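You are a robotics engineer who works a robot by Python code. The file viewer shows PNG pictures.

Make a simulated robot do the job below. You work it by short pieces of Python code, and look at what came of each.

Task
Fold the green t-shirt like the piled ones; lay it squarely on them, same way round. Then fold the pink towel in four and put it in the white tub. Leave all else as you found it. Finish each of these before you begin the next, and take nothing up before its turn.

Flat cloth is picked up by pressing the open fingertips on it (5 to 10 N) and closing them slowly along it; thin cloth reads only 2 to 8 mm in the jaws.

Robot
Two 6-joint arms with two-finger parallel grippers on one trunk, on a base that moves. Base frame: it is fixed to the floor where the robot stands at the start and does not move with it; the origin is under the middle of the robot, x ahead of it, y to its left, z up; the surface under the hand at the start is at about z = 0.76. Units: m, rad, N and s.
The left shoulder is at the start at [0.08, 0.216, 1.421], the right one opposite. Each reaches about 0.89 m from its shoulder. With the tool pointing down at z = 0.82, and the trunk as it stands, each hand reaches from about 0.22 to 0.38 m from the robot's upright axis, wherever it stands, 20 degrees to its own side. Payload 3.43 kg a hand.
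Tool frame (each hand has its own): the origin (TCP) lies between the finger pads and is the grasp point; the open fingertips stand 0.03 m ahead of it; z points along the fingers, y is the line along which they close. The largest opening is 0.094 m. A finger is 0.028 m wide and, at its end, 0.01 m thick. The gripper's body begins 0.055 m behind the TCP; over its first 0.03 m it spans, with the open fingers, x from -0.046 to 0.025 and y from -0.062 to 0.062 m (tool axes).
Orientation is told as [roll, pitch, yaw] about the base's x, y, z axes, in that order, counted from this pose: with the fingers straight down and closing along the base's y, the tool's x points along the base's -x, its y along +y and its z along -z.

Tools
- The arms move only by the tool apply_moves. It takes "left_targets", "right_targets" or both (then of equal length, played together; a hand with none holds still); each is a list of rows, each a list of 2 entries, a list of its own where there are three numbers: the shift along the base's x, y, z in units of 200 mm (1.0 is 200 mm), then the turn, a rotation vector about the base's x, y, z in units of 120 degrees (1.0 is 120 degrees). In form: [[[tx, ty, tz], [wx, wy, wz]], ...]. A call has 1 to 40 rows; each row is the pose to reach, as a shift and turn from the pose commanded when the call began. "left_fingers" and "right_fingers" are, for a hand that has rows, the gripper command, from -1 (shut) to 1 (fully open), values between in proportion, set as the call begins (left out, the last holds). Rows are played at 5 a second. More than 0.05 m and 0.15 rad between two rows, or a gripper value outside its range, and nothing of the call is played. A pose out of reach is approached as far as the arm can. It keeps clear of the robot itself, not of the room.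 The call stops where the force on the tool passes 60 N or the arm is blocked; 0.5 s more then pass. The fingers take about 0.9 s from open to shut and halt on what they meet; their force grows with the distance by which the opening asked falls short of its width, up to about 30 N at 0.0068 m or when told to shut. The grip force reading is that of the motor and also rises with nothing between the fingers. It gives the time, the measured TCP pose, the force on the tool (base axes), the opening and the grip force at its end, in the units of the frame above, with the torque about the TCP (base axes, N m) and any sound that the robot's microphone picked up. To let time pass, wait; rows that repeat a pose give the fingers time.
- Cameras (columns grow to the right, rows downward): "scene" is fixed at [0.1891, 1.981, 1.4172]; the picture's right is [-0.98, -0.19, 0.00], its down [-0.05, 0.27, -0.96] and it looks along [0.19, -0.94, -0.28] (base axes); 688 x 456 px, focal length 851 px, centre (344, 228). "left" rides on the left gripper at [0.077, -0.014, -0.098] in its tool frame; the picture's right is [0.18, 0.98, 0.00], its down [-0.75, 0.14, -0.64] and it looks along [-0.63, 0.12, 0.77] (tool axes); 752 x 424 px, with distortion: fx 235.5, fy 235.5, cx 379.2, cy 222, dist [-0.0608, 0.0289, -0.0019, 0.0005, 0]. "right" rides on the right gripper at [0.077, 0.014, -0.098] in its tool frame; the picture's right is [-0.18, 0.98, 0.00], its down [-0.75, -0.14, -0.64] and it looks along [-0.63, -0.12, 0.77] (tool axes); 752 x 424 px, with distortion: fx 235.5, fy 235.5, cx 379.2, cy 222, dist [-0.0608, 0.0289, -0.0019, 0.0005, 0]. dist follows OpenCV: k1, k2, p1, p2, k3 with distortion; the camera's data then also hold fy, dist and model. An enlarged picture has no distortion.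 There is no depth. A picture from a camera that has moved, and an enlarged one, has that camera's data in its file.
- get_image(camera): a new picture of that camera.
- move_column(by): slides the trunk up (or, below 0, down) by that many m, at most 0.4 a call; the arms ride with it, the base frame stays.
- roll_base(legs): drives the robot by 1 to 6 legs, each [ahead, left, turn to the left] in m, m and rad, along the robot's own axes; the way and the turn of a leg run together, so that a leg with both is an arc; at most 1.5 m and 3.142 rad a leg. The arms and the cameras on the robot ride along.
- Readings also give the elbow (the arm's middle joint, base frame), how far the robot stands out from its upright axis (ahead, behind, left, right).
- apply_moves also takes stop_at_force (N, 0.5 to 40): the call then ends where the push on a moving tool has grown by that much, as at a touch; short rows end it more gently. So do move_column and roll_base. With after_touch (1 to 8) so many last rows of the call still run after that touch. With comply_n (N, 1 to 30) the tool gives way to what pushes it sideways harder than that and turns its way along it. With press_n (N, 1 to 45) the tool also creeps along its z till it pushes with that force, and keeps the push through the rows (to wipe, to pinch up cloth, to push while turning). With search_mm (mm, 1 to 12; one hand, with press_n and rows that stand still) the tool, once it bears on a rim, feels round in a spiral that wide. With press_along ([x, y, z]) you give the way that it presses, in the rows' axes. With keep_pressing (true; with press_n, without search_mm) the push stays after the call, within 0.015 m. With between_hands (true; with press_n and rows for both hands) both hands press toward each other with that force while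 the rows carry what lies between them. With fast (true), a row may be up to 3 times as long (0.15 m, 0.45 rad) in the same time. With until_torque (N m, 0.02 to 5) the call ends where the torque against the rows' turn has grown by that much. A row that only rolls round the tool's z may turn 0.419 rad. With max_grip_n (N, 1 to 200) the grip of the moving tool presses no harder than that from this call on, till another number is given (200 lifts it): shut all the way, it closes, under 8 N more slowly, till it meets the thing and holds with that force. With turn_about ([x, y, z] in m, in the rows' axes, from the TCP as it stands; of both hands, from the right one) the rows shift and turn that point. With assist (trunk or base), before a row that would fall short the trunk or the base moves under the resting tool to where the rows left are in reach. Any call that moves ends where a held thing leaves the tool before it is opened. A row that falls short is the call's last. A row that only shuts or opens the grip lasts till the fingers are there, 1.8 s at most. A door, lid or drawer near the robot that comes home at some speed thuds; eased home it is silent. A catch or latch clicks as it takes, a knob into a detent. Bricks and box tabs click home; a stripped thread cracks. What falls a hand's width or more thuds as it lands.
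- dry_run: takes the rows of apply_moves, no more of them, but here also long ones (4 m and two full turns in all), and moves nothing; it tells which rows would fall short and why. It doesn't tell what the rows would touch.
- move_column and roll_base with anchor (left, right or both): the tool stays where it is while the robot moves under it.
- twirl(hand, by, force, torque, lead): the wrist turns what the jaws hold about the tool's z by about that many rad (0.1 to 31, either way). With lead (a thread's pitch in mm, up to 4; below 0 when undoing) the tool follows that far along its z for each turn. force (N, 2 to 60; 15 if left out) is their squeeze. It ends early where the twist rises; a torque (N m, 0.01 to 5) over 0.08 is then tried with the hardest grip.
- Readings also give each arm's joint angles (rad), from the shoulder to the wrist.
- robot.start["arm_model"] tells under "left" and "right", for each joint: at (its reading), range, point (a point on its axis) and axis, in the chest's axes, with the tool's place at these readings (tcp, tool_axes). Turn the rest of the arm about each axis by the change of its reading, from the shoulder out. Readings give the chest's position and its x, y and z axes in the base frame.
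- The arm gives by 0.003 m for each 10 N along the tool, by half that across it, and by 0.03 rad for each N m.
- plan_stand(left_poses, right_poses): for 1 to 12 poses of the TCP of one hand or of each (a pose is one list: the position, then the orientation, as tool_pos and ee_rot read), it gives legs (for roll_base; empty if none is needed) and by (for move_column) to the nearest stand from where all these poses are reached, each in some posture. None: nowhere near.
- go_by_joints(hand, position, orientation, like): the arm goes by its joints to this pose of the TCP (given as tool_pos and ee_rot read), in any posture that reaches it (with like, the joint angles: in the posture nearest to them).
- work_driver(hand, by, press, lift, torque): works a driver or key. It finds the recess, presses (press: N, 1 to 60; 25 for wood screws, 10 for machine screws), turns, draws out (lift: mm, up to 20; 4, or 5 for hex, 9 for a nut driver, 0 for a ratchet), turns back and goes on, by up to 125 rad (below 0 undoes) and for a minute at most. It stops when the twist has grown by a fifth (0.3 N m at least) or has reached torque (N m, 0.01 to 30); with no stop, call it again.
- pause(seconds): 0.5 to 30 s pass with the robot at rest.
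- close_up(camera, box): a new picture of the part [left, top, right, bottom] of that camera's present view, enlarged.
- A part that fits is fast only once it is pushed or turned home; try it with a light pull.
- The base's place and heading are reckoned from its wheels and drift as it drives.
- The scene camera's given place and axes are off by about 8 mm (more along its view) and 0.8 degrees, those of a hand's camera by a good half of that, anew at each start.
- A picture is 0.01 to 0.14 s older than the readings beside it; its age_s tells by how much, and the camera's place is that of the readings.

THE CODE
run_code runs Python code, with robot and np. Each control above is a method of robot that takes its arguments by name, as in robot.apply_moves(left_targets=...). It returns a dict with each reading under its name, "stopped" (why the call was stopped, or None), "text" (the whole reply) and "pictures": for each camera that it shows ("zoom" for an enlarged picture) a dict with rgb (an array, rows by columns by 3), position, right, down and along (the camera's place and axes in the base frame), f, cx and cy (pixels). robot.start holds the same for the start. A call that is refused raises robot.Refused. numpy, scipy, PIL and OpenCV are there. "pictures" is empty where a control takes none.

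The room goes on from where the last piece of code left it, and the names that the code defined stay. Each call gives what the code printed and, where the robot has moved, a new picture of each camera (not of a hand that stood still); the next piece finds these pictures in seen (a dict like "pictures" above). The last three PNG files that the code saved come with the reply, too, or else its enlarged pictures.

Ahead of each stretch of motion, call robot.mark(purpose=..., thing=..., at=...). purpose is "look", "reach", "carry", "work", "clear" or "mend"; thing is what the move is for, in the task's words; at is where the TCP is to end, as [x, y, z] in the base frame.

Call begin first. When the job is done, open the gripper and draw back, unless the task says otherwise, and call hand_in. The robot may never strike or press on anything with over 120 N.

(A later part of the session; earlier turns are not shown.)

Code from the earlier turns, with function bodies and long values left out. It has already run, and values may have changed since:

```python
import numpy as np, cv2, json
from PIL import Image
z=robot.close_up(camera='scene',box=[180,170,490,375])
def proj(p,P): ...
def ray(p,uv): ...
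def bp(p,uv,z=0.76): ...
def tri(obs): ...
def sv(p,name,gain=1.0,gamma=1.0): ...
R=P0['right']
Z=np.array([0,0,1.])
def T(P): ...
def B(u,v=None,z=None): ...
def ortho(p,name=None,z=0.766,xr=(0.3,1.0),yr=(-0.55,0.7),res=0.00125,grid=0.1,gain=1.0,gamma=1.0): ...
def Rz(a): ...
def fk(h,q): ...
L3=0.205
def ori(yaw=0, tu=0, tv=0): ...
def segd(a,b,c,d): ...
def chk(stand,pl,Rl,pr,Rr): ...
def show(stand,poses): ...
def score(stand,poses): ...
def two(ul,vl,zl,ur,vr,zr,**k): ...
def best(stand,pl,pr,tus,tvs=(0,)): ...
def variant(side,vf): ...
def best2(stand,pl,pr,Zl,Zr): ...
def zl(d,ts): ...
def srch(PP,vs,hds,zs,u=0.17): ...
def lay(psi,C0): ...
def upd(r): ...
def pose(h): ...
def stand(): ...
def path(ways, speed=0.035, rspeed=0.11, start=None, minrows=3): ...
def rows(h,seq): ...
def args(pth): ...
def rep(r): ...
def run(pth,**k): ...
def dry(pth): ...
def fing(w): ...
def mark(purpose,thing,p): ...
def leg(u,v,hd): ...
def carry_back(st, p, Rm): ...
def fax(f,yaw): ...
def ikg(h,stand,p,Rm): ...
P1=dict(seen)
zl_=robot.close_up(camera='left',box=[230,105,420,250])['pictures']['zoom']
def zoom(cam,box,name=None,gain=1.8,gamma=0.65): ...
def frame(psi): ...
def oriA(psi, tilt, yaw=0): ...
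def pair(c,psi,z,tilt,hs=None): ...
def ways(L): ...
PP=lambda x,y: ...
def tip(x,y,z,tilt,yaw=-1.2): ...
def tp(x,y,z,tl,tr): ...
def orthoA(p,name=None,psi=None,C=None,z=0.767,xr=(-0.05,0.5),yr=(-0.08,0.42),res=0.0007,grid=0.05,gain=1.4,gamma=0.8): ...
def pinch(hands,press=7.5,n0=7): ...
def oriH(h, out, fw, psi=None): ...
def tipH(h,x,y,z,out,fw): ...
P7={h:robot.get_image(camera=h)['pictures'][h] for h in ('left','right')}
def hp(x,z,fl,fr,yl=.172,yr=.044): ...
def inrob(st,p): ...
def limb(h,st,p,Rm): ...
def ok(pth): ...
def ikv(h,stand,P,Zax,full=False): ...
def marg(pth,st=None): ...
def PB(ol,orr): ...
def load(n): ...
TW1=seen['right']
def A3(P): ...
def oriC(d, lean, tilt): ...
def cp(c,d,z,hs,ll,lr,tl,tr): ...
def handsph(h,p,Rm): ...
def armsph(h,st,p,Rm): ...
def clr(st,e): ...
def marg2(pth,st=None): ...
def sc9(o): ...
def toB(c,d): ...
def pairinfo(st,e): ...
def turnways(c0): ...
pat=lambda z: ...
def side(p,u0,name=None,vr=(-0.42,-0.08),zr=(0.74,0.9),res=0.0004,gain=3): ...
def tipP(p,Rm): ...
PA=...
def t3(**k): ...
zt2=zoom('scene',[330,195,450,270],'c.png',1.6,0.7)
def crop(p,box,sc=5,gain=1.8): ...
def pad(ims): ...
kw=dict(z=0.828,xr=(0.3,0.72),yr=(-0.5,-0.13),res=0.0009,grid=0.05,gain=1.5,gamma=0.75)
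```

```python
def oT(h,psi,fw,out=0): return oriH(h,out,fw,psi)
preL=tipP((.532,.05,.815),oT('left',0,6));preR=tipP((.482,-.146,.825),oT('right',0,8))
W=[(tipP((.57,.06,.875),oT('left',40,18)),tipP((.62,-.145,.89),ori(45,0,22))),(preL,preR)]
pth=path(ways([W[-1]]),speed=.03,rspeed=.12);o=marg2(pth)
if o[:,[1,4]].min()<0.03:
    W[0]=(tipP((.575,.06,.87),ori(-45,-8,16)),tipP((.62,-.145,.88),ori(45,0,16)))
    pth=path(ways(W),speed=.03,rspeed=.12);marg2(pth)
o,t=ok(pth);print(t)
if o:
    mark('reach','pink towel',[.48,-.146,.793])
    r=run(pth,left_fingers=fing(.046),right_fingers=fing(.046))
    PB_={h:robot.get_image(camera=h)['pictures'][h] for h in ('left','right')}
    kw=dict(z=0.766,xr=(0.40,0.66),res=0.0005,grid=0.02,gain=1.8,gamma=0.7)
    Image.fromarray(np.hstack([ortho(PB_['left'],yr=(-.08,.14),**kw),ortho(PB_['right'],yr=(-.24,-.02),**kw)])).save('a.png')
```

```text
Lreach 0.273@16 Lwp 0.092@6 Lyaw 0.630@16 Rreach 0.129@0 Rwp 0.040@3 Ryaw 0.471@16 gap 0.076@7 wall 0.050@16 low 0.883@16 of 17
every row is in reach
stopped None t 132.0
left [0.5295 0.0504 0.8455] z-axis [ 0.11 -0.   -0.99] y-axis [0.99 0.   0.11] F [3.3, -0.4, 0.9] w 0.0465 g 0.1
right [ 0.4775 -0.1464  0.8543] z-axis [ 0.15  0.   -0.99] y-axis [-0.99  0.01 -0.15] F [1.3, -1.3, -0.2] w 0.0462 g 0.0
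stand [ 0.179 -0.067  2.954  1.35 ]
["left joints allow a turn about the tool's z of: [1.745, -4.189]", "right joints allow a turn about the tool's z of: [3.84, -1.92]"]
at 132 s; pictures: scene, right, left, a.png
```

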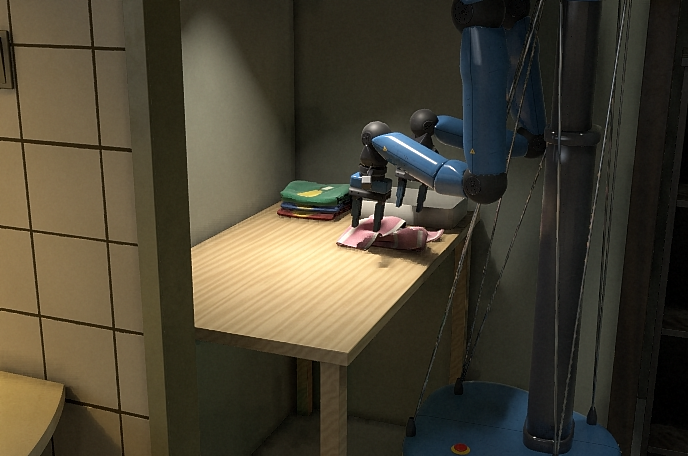

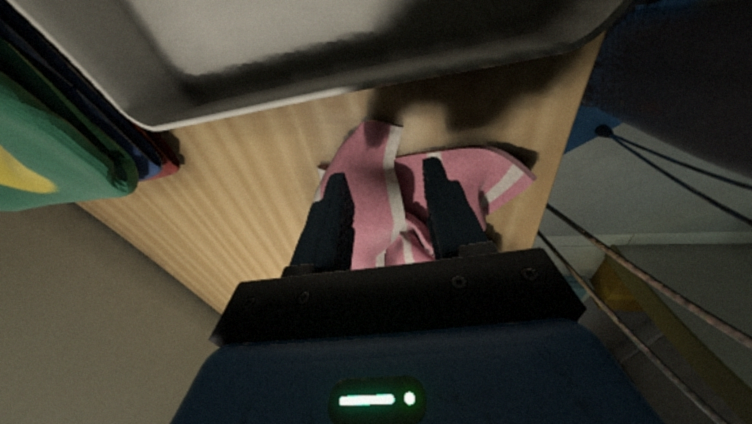

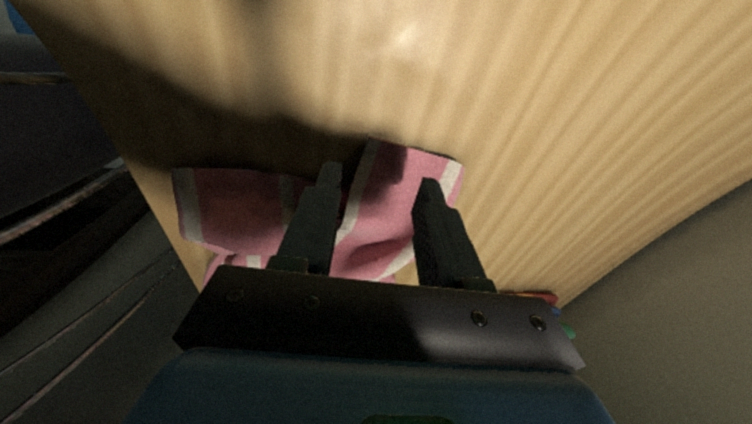

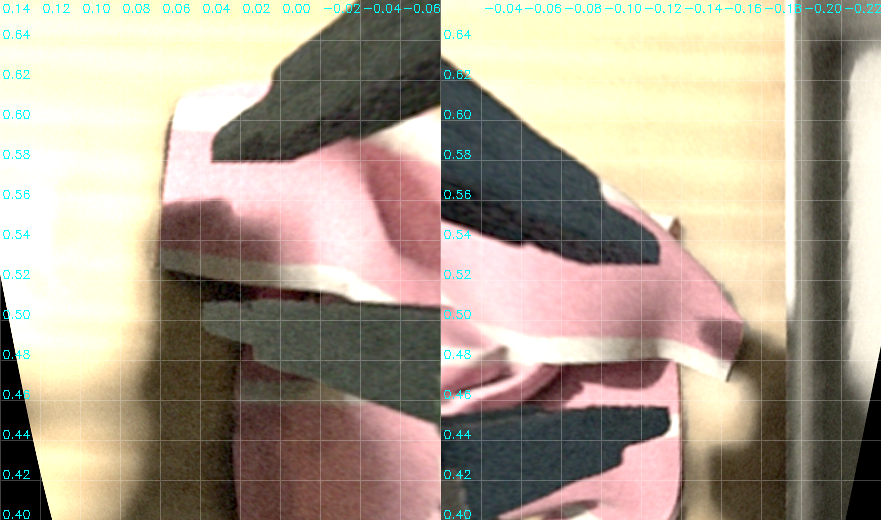

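```python
g=(tipP((.532,.049,.769),oT('left',0,4)),tipP((.478,-.158,.769),oT('right',0,4)))
W=[(tipP((.532,.049,.79),oT('left',0,4)),tipP((.478,-.159,.795),oT('right',0,5))),g]
pth=path(ways(W),speed=.015);marg2(pth);o,t=ok(pth);print(t)
if o:
    mark('reach','pink towel',g[1][0])
    r=run(pth)
    pinch(['left','right'],press=7.5,n0=8)
    zoom('left',[290,100,490,235],'a.png',2.2,0.6);zoom('right',[290,100,490,235],'b.png',2.2,0.6);zoom('scene',[325,195,455,270],'c.png',2.0,0.6)
```

```text
Lreach 0.234@4 Lwp 0.234@0 Lyaw 0.636@0 Rreach 0.270@4 Rwp 0.266@0 Ryaw 0.496@0 gap 0.112@0 wall 0.050@0 low 0.839@4 of 5
every row is in reach
stopped None t 133.5
left [0.5291 0.0481 0.7986] z-axis [ 0.08  0.   -1.  ] y-axis [1.   0.   0.08] F [2.8, 0.8, 2.4] w 0.0465 g 0.3
right [ 0.4764 -0.1577  0.7994] z-axis [ 0.07 -0.   -1.  ] y-axis [-1.   -0.   -0.07] F [-0.2, 1.2, -0.5] w 0.0462 g 0.0
stand [ 0.179 -0.067  2.954  1.35 ]
["left joints allow a turn about the tool's z of: [1.745, -4.189]", "right joints allow a turn about the tool's z of: [4.014, -1.92]"]
stopped None t 135.3
left [0.5292 0.048  0.7939] z-axis [ 0.08  0.   -1.  ] y-axis [1.   0.   0.08] F [2.5, 0.9, 5.2] w 0.0465 g 0.0
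right [ 0.4766 -0.1573  0.7931] z-axis [ 0.07 -0.   -1.  ] y-axis [-1.    0.   -0.07] F [-1.8, 0.3, 7.7] w 0.0462 g 0.0
stand [ 0.179 -0.067  2.954  1.35 ]
['left_mean force: [2.08, 0.88, 4.12]', 'right_mean force: [-0.68, 0.85, 4.57]', "left joints allow a turn about the tool's z of: [1.745, -4.189]", "right joints allow a turn about the tool's z of: [4.014, -1.92]"]
stopped None t 139.6
left [0.5305 0.048  0.7947] z-axis [ 0.08  0.   -1.  ] y-axis [1.   0.   0.08] F [2.3, 0.8, 8.5] w 0.0045 g 7.5
right [ 0.4772 -0.1571  0.7941] z-axis [ 0.07  0.   -1.  ] y-axis [-1.    0.   -0.07] F [0.5, 0.3, 7.9] w 0.0034 g 8.0
stand [ 0.179 -0.067  2.954  1.35 ]
['left_mean force: [2.45, 0.23, 7.8]', 'right_mean force: [0.73, 0.58, 7.75]', "left joints allow a turn about the tool's z of: [1.745, -4.189]", "right joints allow a turn about the tool's z of: [4.014, -1.92]"]
at 140 s; pictures: scene, right, left, a.png, b.png, c.png
```

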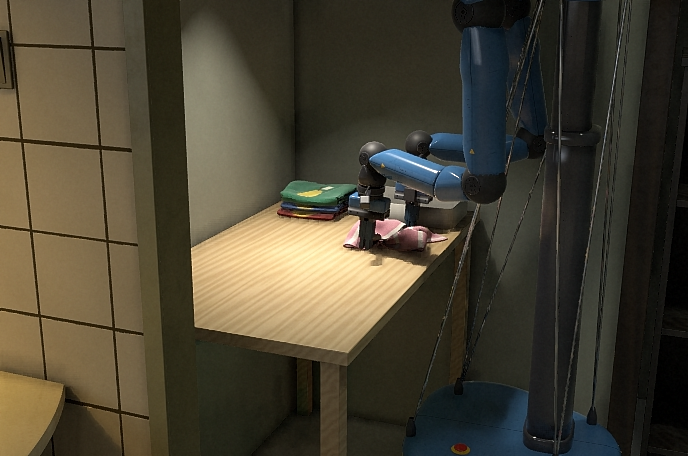

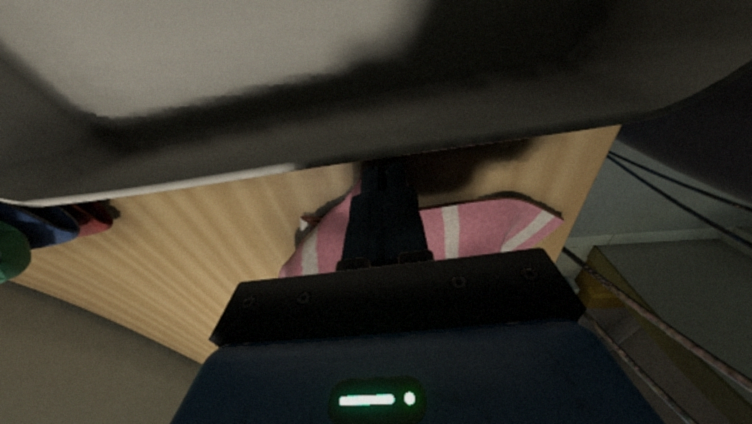

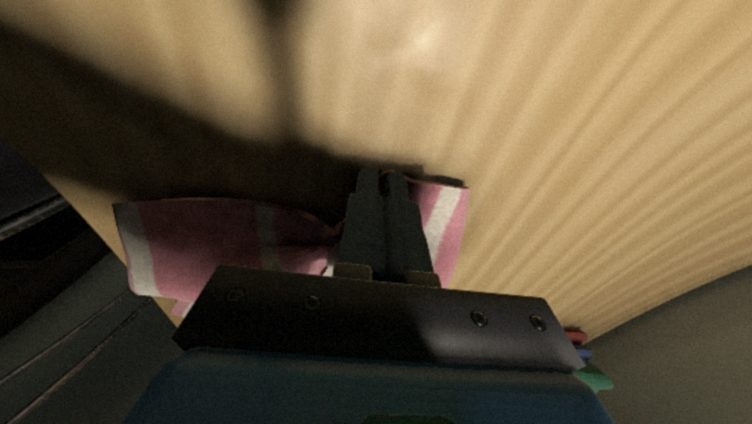

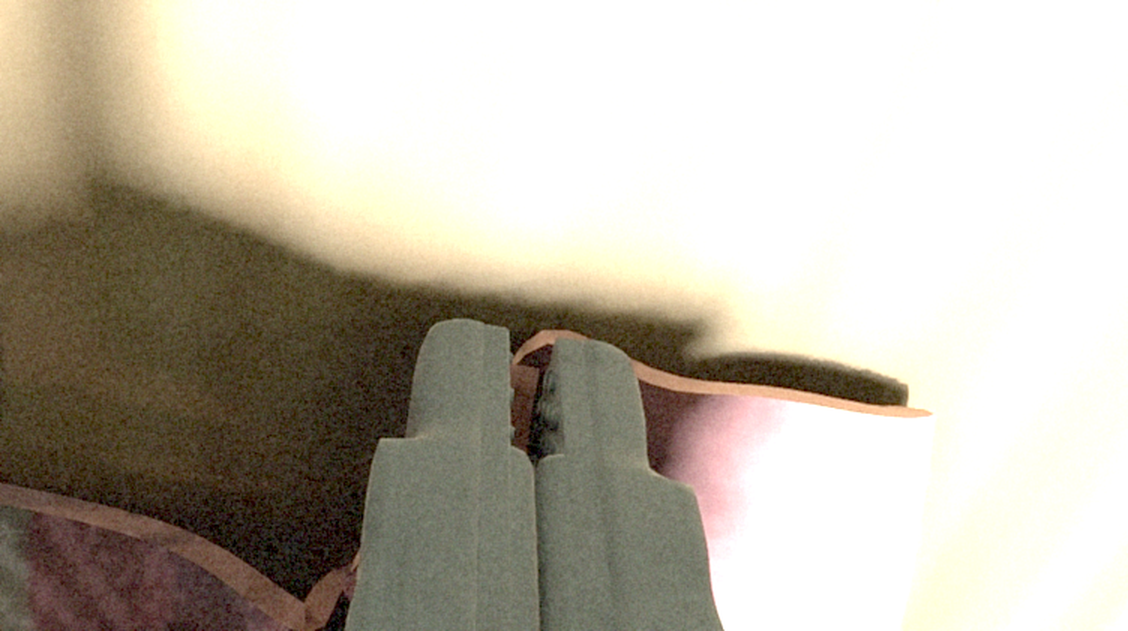

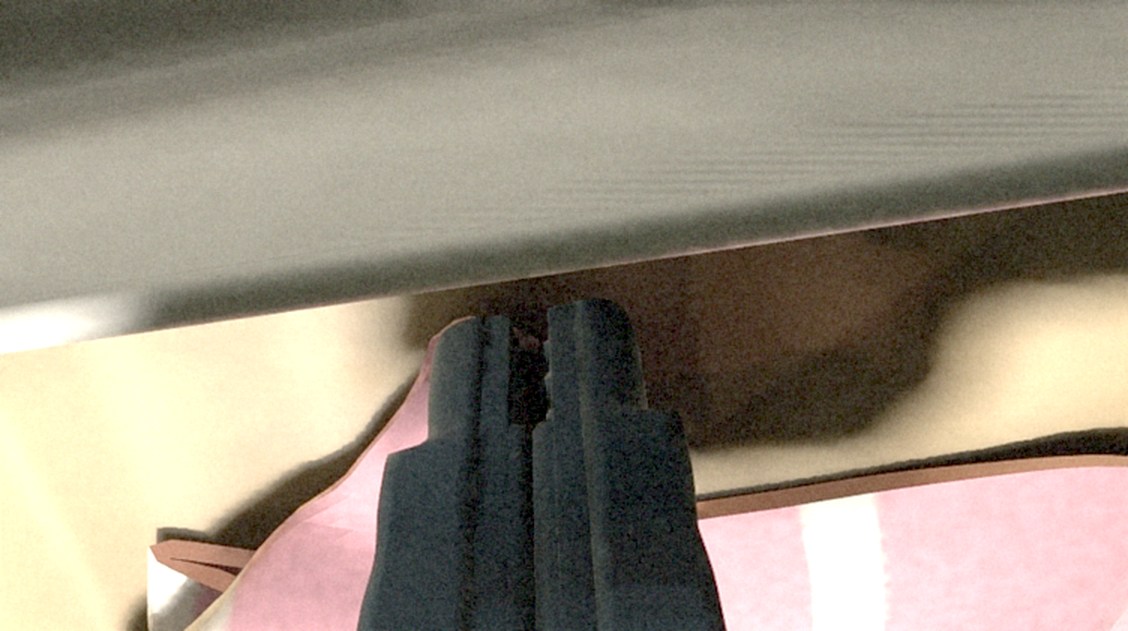

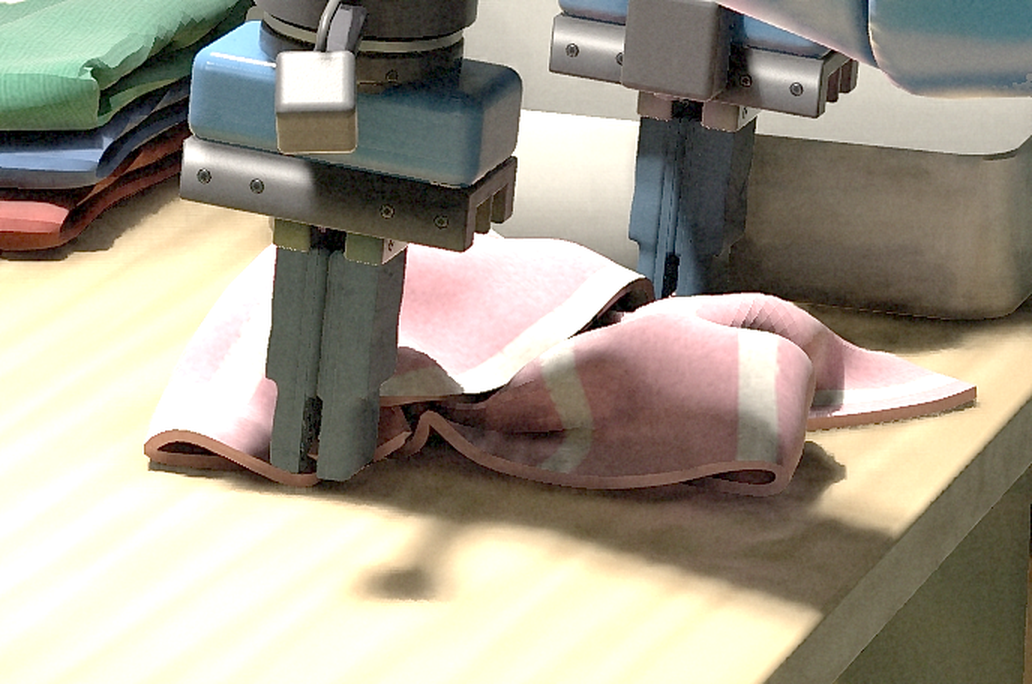

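```python
def tw(c,psi,z,hs,fl,fr=None):
    a,n=frame(psi);c=np.array([c[0],c[1],z])
    return tipP(c+hs*n,oT('left',psi,fl)),tipP(c-hs*n,oT('right',psi,fl if fr is None else fr))
W=[(tipP((.54,.052,.81),oT('left',0,10)),tipP((.497,-.152,.81),oT('right',0,10))),tw((.575,-.025),-3,.90,.108,34)]
pth=path(ways(W),speed=.025);marg2(pth);o,t=ok(pth);print(t)
if o:
    mark('work','pink towel',W[-1][1][0])
    r=run(pth,left_fingers=-1,right_fingers=-1,max_grip_n=25)
    zoom('scene',[280,140,470,270],'c.png',2.0,0.6)
```

```text
Lreach 0.243@0 Lwp 0.319@2 Lyaw 0.626@2 Rreach 0.276@0 Rwp 0.327@2 Ryaw 0.371@7 gap 0.109@3 wall 0.052@4 low 0.846@0 of 8
every row is in reach
stopped None t 142.3
left [0.5635 0.0846 0.9218] z-axis [ 0.55 -0.03 -0.83] y-axis [ 0.83 -0.05  0.55] F [4.1, 0.2, 0.8] w 0.0034 g 29.8
right [ 0.5526 -0.1334  0.9209] z-axis [ 0.55 -0.04 -0.84] y-axis [-0.84  0.04 -0.55] F [0.0, -0.9, -0.7] w 0.0025 g 29.6
stand [ 0.179 -0.067  2.954  1.35 ]
["left joints allow a turn about the tool's z of: [1.571, -4.363]", "right joints allow a turn about the tool's z of: [3.84, -2.094]"]
at 142 s; pictures: scene, right, left, c.png
```

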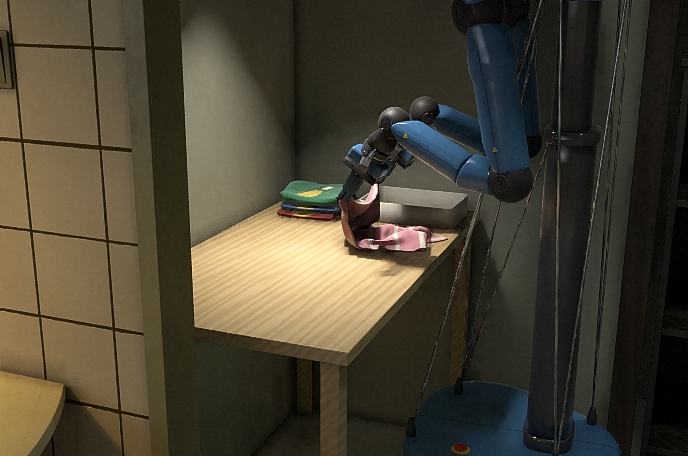

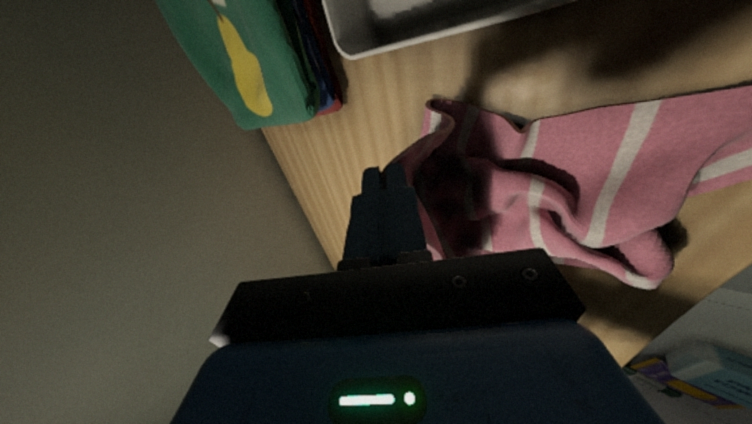

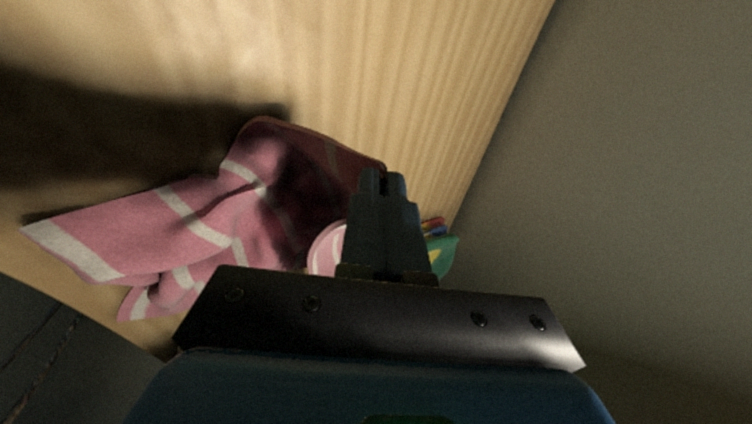

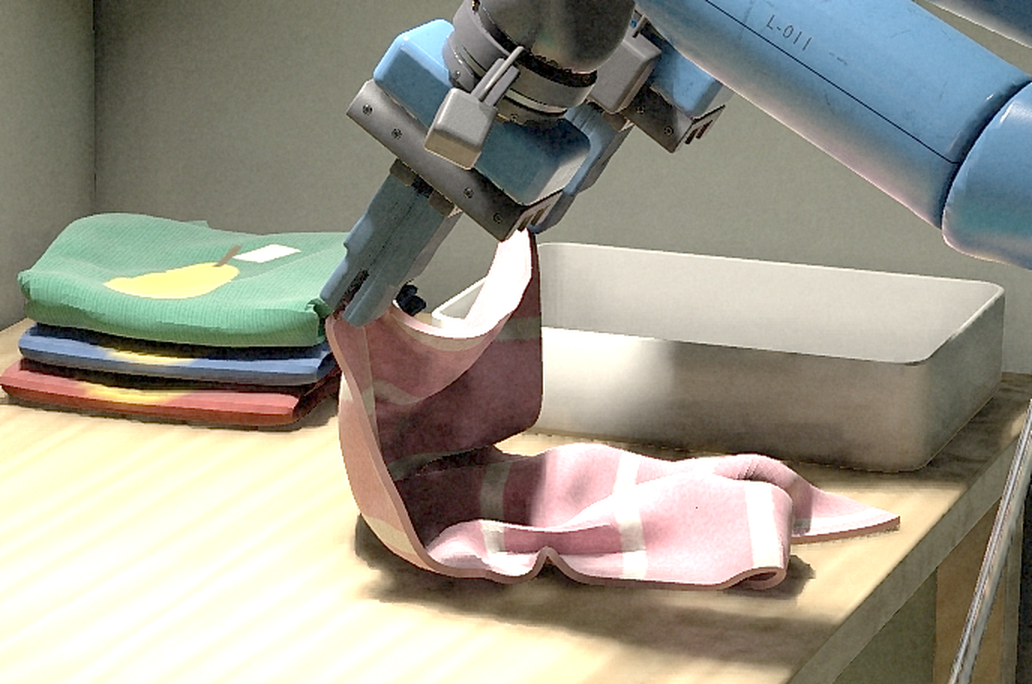

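```python
W=[tw((.63,.02),5,1.02,.114,54),tw((.70,.09),16,1.17,.120,72)]
pth=path(ways(W),speed=.03);marg2(pth);o,t=ok(pth);print(t)
if o:
    mark('work','pink towel',W[-1][1][0])
    r=run(pth)
    ZS=zoom('scene',[200,70,440,290],'c.png',2.0,0.6)
    PC={h:robot.get_image(camera=h)['pictures'][h] for h in ('left','right')}
```

```text
Lreach 0.360@0 Lwp 0.616@0 Lyaw 0.722@0 Rreach 0.345@0 Rwp 0.449@0 Ryaw 0.349@3 gap 0.119@0 wall 0.056@0 low 0.934@11 of 13
left hand would fall short: row 6, 7, 8, 9, 10, 11, 12, 13 (row 6: joint 3 at its end (1 is at the shoulder); short by 0.013 m and 0.035 rad; the last pose is in reach with the trunk moved by 0.1 m; with assist the robot looks for a place from which the rows are in reach)
at 142 s; pictures: scene
```

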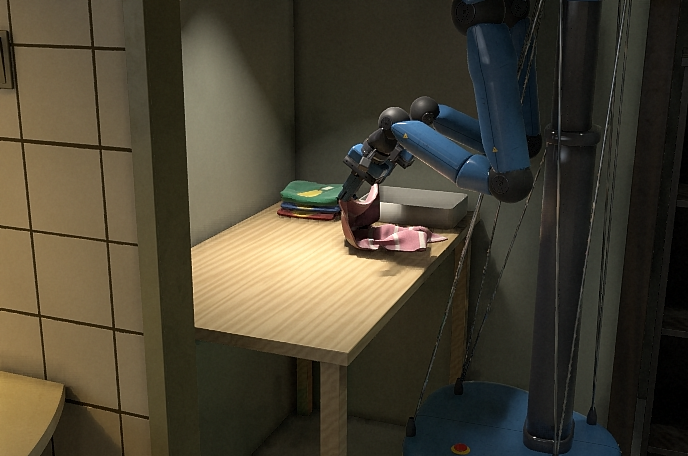

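```python
_ikv2=ikv
def ikv(h,stand,P,Zax,full=False):
    u,v,hd,zc=stand;sg=1 if h=='left' else -1
    sh=np.array([u,v,zc])+Rz(hd)@np.array([0.0796,0.2156*sg,0]);D=np.linalg.norm(P-L3*Zax-sh,axis=1)-0.272
    if full:
        o=_ikv2(h,stand,P,Zax,True);o['reach']=min(o['reach'],D[0]);return o
    sc,pts=_ikv2(h,stand,P,Zax);return np.minimum(sc,D/0.025),pts
def K(nm,pl_,pr_,Zx): return (nm,pl_+0.028*Z,pr_+0.028*Z,Zx)
def accord(c,psi,opt):
    a,n=frame(psi);c=np.array([*c,0]);sg=-1 if opt==1 else 1
    P=lambda x,z:(c+x*a+.128*n+z*Z,c+x*a-.128*n+z*Z)
    o=[K('hang',*P(sg*.11,1.16),zl(a,[45,60,75])),K('half',*P(0,1.055),zl(a,[35,50,65])),K('turn',*P(-sg*.11,.95),zl(a,[25,40,55])),K('back',*P(0,.89),zl(a,[15,30,45])),K('end',*P(sg*.085,.78),zl(a,[25,40] if opt==1 else [0,-15]))]
    return o
def midl(c,psi):
    a,n=frame(psi);c=np.array([*c,0])
    return [K('mid',c+.09*a+.765*Z,c-.09*a+.765*Z,zl(n,[0]))]
e_u=np.array([1.,0,0]);e_v=np.array([0,1.,0])
TUB=[K('over',np.array([.595,-.33,.95]),np.array([.415,-.33,.95]),zl(-e_v,[15,30,45])),K('touch',np.array([.595,-.345,.87]),np.array([.415,-.345,.87]),zl(-e_v,[15,30])),K('lay',np.array([.595,-.255,.785]),np.array([.415,-.255,.785]),zl(-e_v,[0,10,20]))]
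def scs(st,Q):
    m=9
    for n,pl_,pr_,Zx in Q:
        m=min(m,best2(st,pl_,pr_,Zx,Zx)[0])
        if m<0.2:break
    return m
res=[]
ZC_=(1.28,1.33,1.38,1.43)
for u in (0.04,0.09,0.14):
  for v in (-0.06,0.0,0.06,0.12):
    for hd in (-45,-35,-25,-15):
      tb=[scs((u,v,np.radians(hd),zc),TUB) for zc in ZC_]
      if max(tb)<0.8: continue
      for psi in (0,15,30,45):
        for c in ((.5,.05),(.55,.05),(.6,.05),(.55,.1),(.6,.1),(.65,.1)):
          ml=[scs((u,v,np.radians(hd),zc),midl(c,psi)) for zc in ZC_]
          if max(ml)<0.8: continue
          for opt in (1,2):
            ac=[scs((u,v,np.radians(hd),zc),accord(c,psi,opt)) for zc in ZC_]
            same=np.minimum(np.minimum(tb,ml),ac)
            res.append((round(same.max(),2),round(min(max(tb),max(ml),max(ac)),2),u,v,hd,psi,c,opt,ZC_[same.argmax()],np.round(tb,1).tolist(),np.round(ml,1).tolist(),np.round(ac,1).tolist()))
res.sort(reverse=True)
for r_ in res[:8]: print(r_)
print([r_ for r_ in res if r_[7]==1][:3])
```

```text
(np.float64(0.16), np.float64(0.17), 0.09, 0.06, -25, 45, (0.65, 0.1), 2, 1.33, [-0.8, 0.7, 1.3, 0.2], [1.5, 1.4, 0.4, -0.8], [-0.3, 0.2, -0.5, 0.2])
(np.float64(0.16), np.float64(0.17), 0.04, 0.06, -25, 45, (0.6, 0.1), 2, 1.33, [-0.4, 1.0, 0.2, -0.8], [1.5, 1.4, 0.4, -0.8], [-0.3, 0.2, -0.5, 0.2])
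(np.float64(0.13), np.float64(0.13), 0.14, 0.0, -15, 30, (0.6, 0.05), 2, 1.43, [-2.9, -1.5, 0.1, 1.4], [0.8, 0.8, 0.8, 0.9], [-2.3, -2.1, -1.1, 0.1])
(np.float64(0.11), np.float64(0.11), 0.14, 0.12, -35, 30, (0.65, 0.1), 2, 1.43, [0.8, 1.9, 1.8, 0.8], [0.9, 0.9, 0.9, 0.5], [-2.4, -2.1, -1.2, 0.1])
(np.float64(0.09), np.float64(0.09), 0.14, 0.12, -25, 30, (0.65, 0.1), 2, 1.38, [0.6, 1.3, 0.4, -0.5], [1.2, 1.1, 1.2, 1.3], [-1.0, -0.8, 0.1, -4.6])
(np.float64(0.03), np.float64(0.03), 0.14, 0.12, -35, 45, (0.65, 0.1), 2, 1.43, [0.8, 1.9, 1.8, 0.8], [1.3, 1.9, 1.4, 0.2], [-2.4, -1.8, -0.9, 0.0])
(np.float64(0.03), np.float64(0.03), 0.09, 0.06, -25, 45, (0.65, 0.1), 1, 1.33, [-0.8, 0.7, 1.3, 0.2], [1.5, 1.4, 0.4, -0.8], [-0.2, 0.0, -0.6, -1.0])
(np.float64(0.03), np.float64(0.03), 0.04, 0.06, -25, 45, (0.6, 0.1), 1, 1.33, [-0.4, 1.0, 0.2, -0.8], [1.5, 1.4, 0.4, -0.8], [-0.2, 0.0, -0.6, -1.0])
[(np.float64(0.03), np.float64(0.03), 0.09, 0.06, -25, 45, (0.65, 0.1), 1, 1.33, [-0.8, 0.7, 1.3, 0.2], [1.5, 1.4, 0.4, -0.8], [-0.2, 0.0, -0.6, -1.0]), (np.float64(0.03), np.float64(0.03), 0.04, 0.06, -25, 45, (0.6, 0.1), 1, 1.33, [-0.4, 1.0, 0.2, -0.8], [1.5, 1.4, 0.4, -0.8], [-0.2, 0.0, -0.6, -1.0]), (np.float64(-0.07), np.float64(0.13), 0.04, 0.12, -35, 30, (0.6, 0.05), 1, 1.38, [1.4, 0.8, -0.1, -1.0], [1.3, 1.2, 0.5, -0.6], [-0.9, -0.4, 0.1, -0.1])]
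at 142 s; pictures: none, as the robot has not moved
```

```python
def scs(st,Q,cut=-0.5):
    m=9
    for n,pl_,pr_,Zx in Q:
        m=min(m,best2(st,pl_,pr_,Zx,Zx)[0])
        if m<cut:break
    return m
cur=stand();A_=[]
for psi in (0,10,20,30,40):
  for cu in (.6,.64,.68,.72,.76):
    for cv in (.03,.08,.13,.18,.23):
      for opt in (1,2):
        v_=[scs(cur[:3]+(zc,),accord((cu,cv),psi,opt),0.3) for zc in (1.35,1.40,1.45)]
        if max(v_)>0.5: A_.append((round(max(v_),2),psi,(cu,cv),opt,np.round(v_,1).tolist()))
A_.sort(reverse=True);print(len(A_));[print(x) for x in A_[:12]]
T2=[]
for u in (0.06,0.10,0.14,0.17):
  for v in (0.0,0.06,0.12,0.18):
    for hd in (-45,-35,-25,-15):
      for zc in (1.30,1.35,1.40):
        st=(u,v,np.radians(hd),zc);tb=scs(st,TUB,0.5)
        if tb>0.8:T2.append((tb,st))
print(len(T2))
out=[]
for sc_,psi,c,opt,v_ in A_:
    b=max((min(tb,scs(st,midl(c,psi))),st) for tb,st in T2);out.append((round(min(sc_,b[0]),2),sc_,round(b[0],2),psi,c,opt,v_,np.round([*b[1][:2],np.degrees(b[1][2]),b[1][3]],2).tolist()))
out.sort(reverse=True);[print(x) for x in out[:8]]
```

```text
39
(np.float64(2.01), 40, (0.76, 0.03), 1, [1.7, 2.0, 1.0])
(np.float64(1.81), 30, (0.76, 0.03), 1, [-0.1, 0.8, 1.8])
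(np.float64(1.58), 40, (0.72, 0.08), 1, [-0.7, 0.3, 1.6])
(np.float64(1.56), 0, (0.76, 0.13), 1, [-0.7, 0.5, 1.6])
(np.float64(1.44), 0, (0.64, 0.08), 2, [0.3, 1.4, 0.5])
(np.float64(1.39), 0, (0.64, 0.03), 2, [0.1, 1.4, 1.1])
(np.float64(1.38), 0, (0.76, 0.18), 1, [0.3, 1.2, 1.4])
(np.float64(1.34), 0, (0.68, 0.08), 2, [1.3, 0.6, -0.6])
(np.float64(1.32), 0, (0.6, 0.03), 2, [-0.7, 0.5, 1.3])
(np.float64(1.3), 0, (0.76, 0.23), 1, [0.5, 1.3, 0.3])
(np.float64(1.29), 40, (0.76, 0.08), 1, [0.4, 1.3, 0.4])
(np.float64(1.23), 0, (0.72, 0.18), 1, [-0.8, 0.2, 1.2])
79
(np.float64(1.58), np.float64(1.58), np.float64(1.67), 40, (0.72, 0.08), 1, [-0.7, 0.3, 1.6], [0.17, 0.18, -35.0, 1.3])
(np.float64(1.52), np.float64(1.81), np.float64(1.52), 30, (0.76, 0.03), 1, [-0.1, 0.8, 1.8], [0.17, 0.18, -35.0, 1.3])
(np.float64(1.39), np.float64(2.01), np.float64(1.39), 40, (0.76, 0.03), 1, [1.7, 2.0, 1.0], [0.17, 0.12, -25.0, 1.3])
(np.float64(1.29), np.float64(1.29), np.float64(1.48), 40, (0.76, 0.08), 1, [0.4, 1.3, 0.4], [0.17, 0.06, -15.0, 1.35])
(np.float64(1.18), np.float64(1.18), np.float64(1.67), 30, (0.72, 0.03), 1, [-1.1, -0.1, 1.2], [0.17, 0.18, -35.0, 1.3])
(np.float64(1.12), np.float64(1.12), np.float64(1.23), 10, (0.6, 0.03), 2, [-0.1, 0.1, 1.1], [0.17, 0.18, -35.0, 1.3])
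(np.float64(1.11), np.float64(1.11), np.float64(1.35), 30, (0.76, 0.08), 1, [-1.2, -0.2, 1.1], [0.17, 0.18, -35.0, 1.3])
(np.float64(0.98), np.float64(1.05), np.float64(0.98), 10, (0.64, 0.03), 2, [-0.3, 1.0, 0.3], [0.17, 0.18, -35.0, 1.3])
at 142 s; pictures: none, as the robot has not moved
```

```python
BOX=[((.685,-.37,.76),(.89,-.128,.842)),((.365,-.39,.76),(.645,-.198,.826))]
def obst(st,e,boxes=BOX):
    m=9
    for h,x in zip(('left','right'),e):
        a,c,r=armsph(h,st,*x)
        for lo,hi in boxes: m=min(m,(np.linalg.norm(np.maximum(0,np.maximum(np.array(lo)-c,c-np.array(hi))),axis=1)-r).min())
    return m
def accways(c,psi,L=.44,hs=.128,t=(62,52,42,38,35)):
    a,n=frame(psi);c=np.array(c);q=L/4
    return [tw(c-q*a[:2],psi,.76+L-.025,hs,t[0]),tw(c,psi,.76+.75*L-.03,hs,t[1]),tw(c+q*a[:2],psi,.76+L/2-.03,hs,t[2]),tw(c,psi,.76+L/4+.02,hs,t[3]),tw(c-(q-.025)*a[:2],psi,.78,hs,t[4])]
res=[]
for psi in (30,35,40,45):
  for cu in (.70,.72,.74):
    for cv in (.08,.10,.12,.14):
      for zc in (1.42,1.45,1.48):
        st=cur[:3]+(zc,);m=9;ts=[]
        for i,opts in enumerate(((50,58,66,74),(40,50,60),(35,45,55),(30,40,50),(22,30,40))):
            b=max((min(sc9(clr(st,e)),obst(st,e)/.015),t) for t in opts for e in [accways((cu,cv),psi,t=(t,)*5)[i]]);m=min(m,b[0]);ts.append((round(b[0],1),b[1]))
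            if m<0.3:break
        res.append((round(m,2),psi,cu,cv,zc,ts))
res.sort(reverse=True);[print(*x[:5],[(float(a),b) for a,b in x[5]]) for x in res[:8]]
```

```text
1.36 45 0.72 0.12 1.45 [(1.9, 74), (5.0, 60), (1.5, 55), (3.8, 50), (1.4, 22)]
1.32 45 0.7 0.12 1.48 [(1.5, 66), (5.2, 60), (1.3, 55), (3.4, 40), (1.4, 22)]
1.31 40 0.7 0.12 1.48 [(1.3, 74), (5.2, 60), (1.8, 55), (3.9, 40), (1.9, 22)]
1.25 30 0.74 0.1 1.48 [(1.3, 74), (5.2, 60), (1.6, 55), (3.9, 50), (1.3, 40)]
1.24 30 0.72 0.08 1.48 [(1.2, 74), (5.2, 60), (2.6, 55), (4.8, 40), (1.2, 22)]
1.2 35 0.7 0.1 1.48 [(1.2, 74), (5.1, 60), (2.7, 55), (4.7, 40), (2.0, 30)]
1.19 40 0.74 0.12 1.45 [(1.4, 74), (5.2, 60), (1.2, 55), (3.7, 50), (1.5, 22)]
1.18 35 0.72 0.12 1.48 [(1.2, 74), (5.2, 60), (1.6, 55), (3.8, 50), (1.9, 22)]
at 142 s; pictures: none, as the robot has not moved
```

```python
TPSI=40;TC=np.array([.715,.12]);ta,tn=frame(TPSI)
hang=tw(TC-.11*ta[:2],TPSI,1.175,.121,72)
mark('work','pink towel',hang[1][0])
r=upd(robot.move_column(by=0.115));rep(r)
W=[tw((.605,.01),18,1.095,.115,55),hang]
pth=path(ways(W),speed=.03);marg2(pth);o,t=ok(pth);print(t)
if o:
    r=run(pth)
    ZS=zoom('scene',[200,70,440,290],'c.png',2.0,0.6)
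    PC={h:robot.get_image(camera=h)['pictures'][h] for h in ('left','right')}
```

```text
stopped None t 144.4
left [0.5637 0.0845 1.0357] z-axis [ 0.55 -0.03 -0.83] y-axis [ 0.83 -0.05  0.55] F [2.5, -0.4, -1.0] w 0.0034 g 29.8
right [ 0.5523 -0.1332  1.0352] z-axis [ 0.55 -0.03 -0.83] y-axis [-0.83  0.04 -0.55] F [0.3, -1.0, -0.6] w 0.0025 g 30.3
stand [ 0.179 -0.067  2.954  1.465]
Lreach 0.014@6 Lwp 0.287@10 Lyaw 0.151@10 Rreach 0.052@5 Rwp 0.491@0 Ryaw 0.381@0 gap 0.120@0 wall 0.052@1 low 1.049@10 of 11
every row is in reach
stopped None t 147.2
left [0.5307 0.1235 1.1855] z-axis [ 0.73  0.61 -0.31] y-axis [0.24 0.2  0.95] F [2.1, -0.8, 0.9] w 0.0034 g 30.0
right [ 0.6862 -0.0621  1.1854] z-axis [ 0.73  0.61 -0.31] y-axis [-0.23 -0.2  -0.95] F [1.9, -2.2, -1.5] w 0.0025 g 30.0
stand [ 0.179 -0.067  2.954  1.465]
["left joints allow a turn about the tool's z of: [2.443, -3.491]", "right joints allow a turn about the tool's z of: [4.887, -1.047]"]
at 148 s; pictures: scene, right, left, c.png
```

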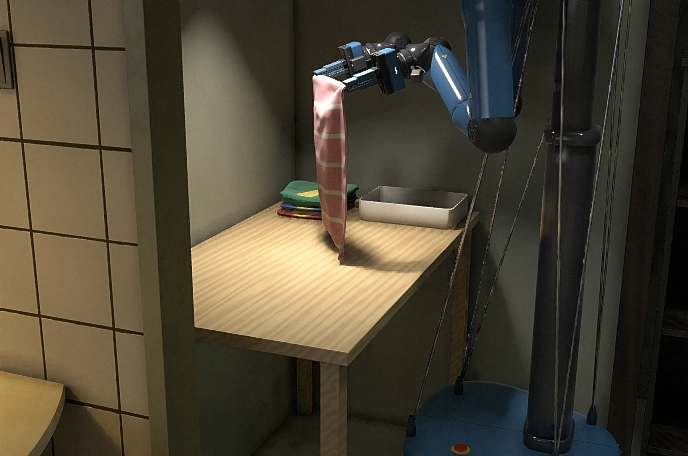

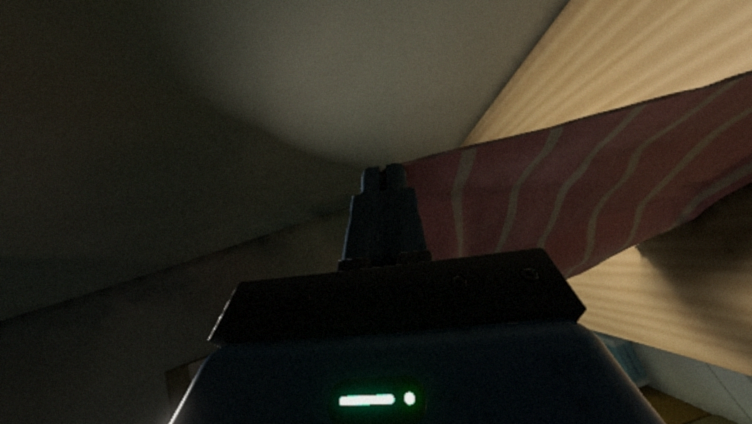

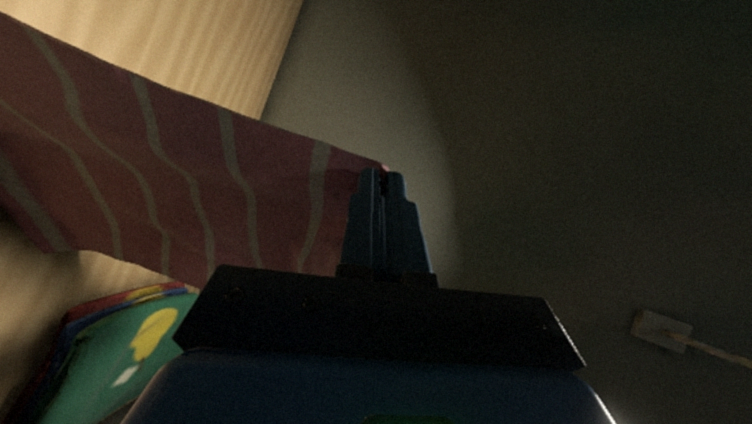

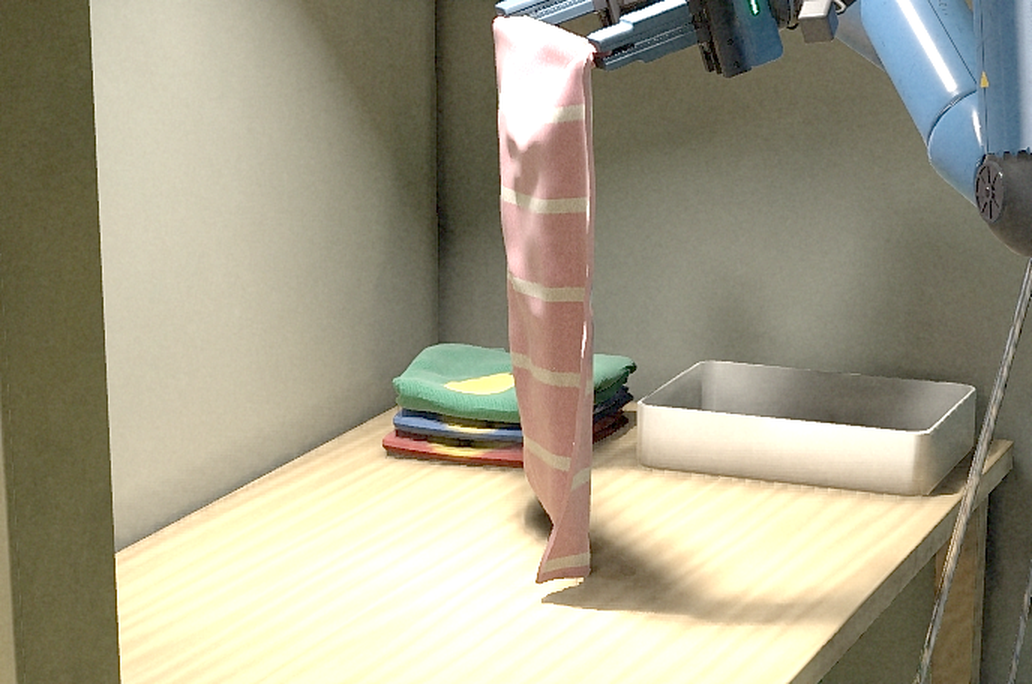

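```python
def front(p,c,psi,off=0.0,res=0.0009,gain=3.5):
    a,n=frame(psi);ys=np.arange(.2,-.2,-res);zz=np.arange(1.22,.73,-res);Zg,Yg=np.meshgrid(zz,ys,indexing='ij')
    uv=np.nan_to_num(proj(p,B(np.array([c[0],c[1],0])+off*a+Yg[...,None]*n+Zg[...,None]*Z)),nan=-9).astype(np.float32)
    im=cv2.remap(p['rgb'],uv[...,0],uv[...,1],cv2.INTER_CUBIC);im=(np.clip(im/255*gain,0,1)**0.6*255).astype(np.uint8)
    for y in np.arange(-.15,.2,.05): k=int((.2-y)/res);cv2.line(im,(k,0),(k,im.shape[0]),(255,255,255),1);cv2.putText(im,'%.2f'%y,(k,12),0,.4,(0,0,255),1)
    for z_ in np.arange(.75,1.22,.05): k=int((1.22-z_)/res);cv2.line(im,(0,k),(im.shape[1],k),(255,255,255),1);cv2.putText(im,'%.2f'%z_,(0,k),0,.4,(0,0,255),1)
    return im
ch=TC-.11*ta[:2]
Image.fromarray(np.hstack([front(PC['left'],ch,TPSI,.005),front(PC['right'],ch,TPSI,.005)])).save('a.png')
zoom('scene',[295,50,385,110],'b.png',1.0,0.8)
def TA(P): q=T(P)-np.array([*ch,0]);return np.array([q@ta,q@tn,q[2]]).round(3)
for nm,o in dict(D=[(PC['right'],(640,243)),(ZS,(538/1.5,582/1.5))],C=[(PC['left'],(52,252)),(ZS,(527/1.5,488/1.5))]).items():
    X,e=tri(o);print(nm,TA(X),e)
```

```text
D [0.027 0.129 0.776] [array([-13. , -10.6]), array([18.5,  0.7])]
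C [-0.033 -0.117  0.774] [array([20.8, -1.6]), array([9.9, 4.8])]
at 150 s; pictures: a.png, b.png
```

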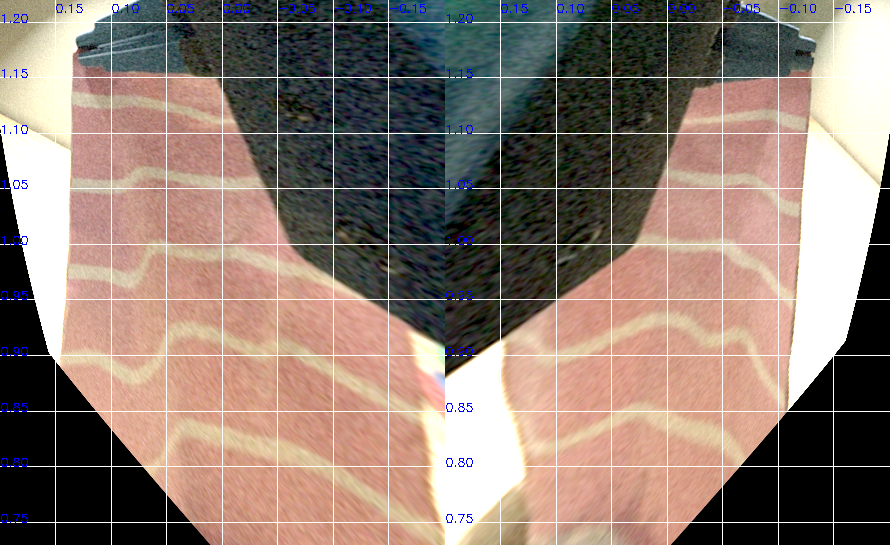

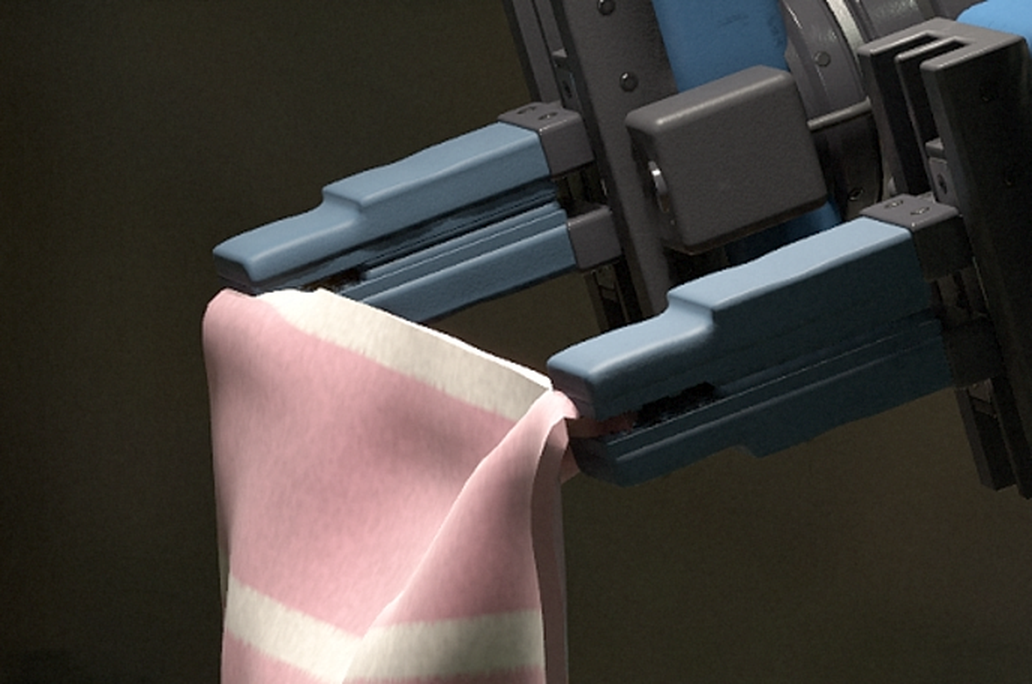

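```python
THS=.122
def tx(x,z,t,tr=None,y=0.0,dpsi=0): return tw(ch+x*ta[:2]+y*tn[:2],TPSI+dpsi,z,THS,t,tr)
W=[tx(.03,1.16,70),tx(.075,1.128,66),tx(.155,1.052,58),tx(.243,.968,48)]
pth=path(ways(W),speed=.022);marg2(pth);o,t=ok(pth);print(t)
if o:
    mark('work','pink towel',W[-1][1][0])
    r=run(pth)
    ZS=zoom('scene',[215,140,405,290],'c.png',1.6,0.7)
    PC={h:robot.get_image(camera=h)['pictures'][h] for h in ('left','right')}
    kw=dict(psi=TPSI,C=[*ch,0],z=.764,xr=(-.06,.32),yr=(-.22,.22),res=0.0008,gain=2,gamma=.7)
    Image.fromarray(np.hstack([orthoA(PC['left'],**kw),orthoA(PC['right'],**kw)])).save('a.png');orthoA(ZS,'b.png',**kw)
```

```text
Lreach 0.027@0 Lwp 0.326@0 Lyaw 0.205@0 Rreach 0.025@16 Rwp 1.035@0 Ryaw 0.592@16 gap 0.143@0 wall 0.034@16 low 0.978@16 of 17
every row is in reach
stopped None t 153.6
left [0.7217 0.2848 0.9877] z-axis [ 0.58  0.48 -0.66] y-axis [0.51 0.43 0.75] F [3.7, -0.2, 1.6] w 0.0031 g 30.2
right [0.8786 0.0981 0.9875] z-axis [ 0.57  0.48 -0.67] y-axis [-0.51 -0.43 -0.74] F [0.6, -1.7, -0.6] w 0.0025 g 29.9
stand [ 0.179 -0.067  2.954  1.465]
["left joints allow a turn about the tool's z of: [2.094, -3.84]", "right joints allow a turn about the tool's z of: [4.887, -1.047]"]
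at 154 s; pictures: scene, right, left, c.png, a.png, b.png
```

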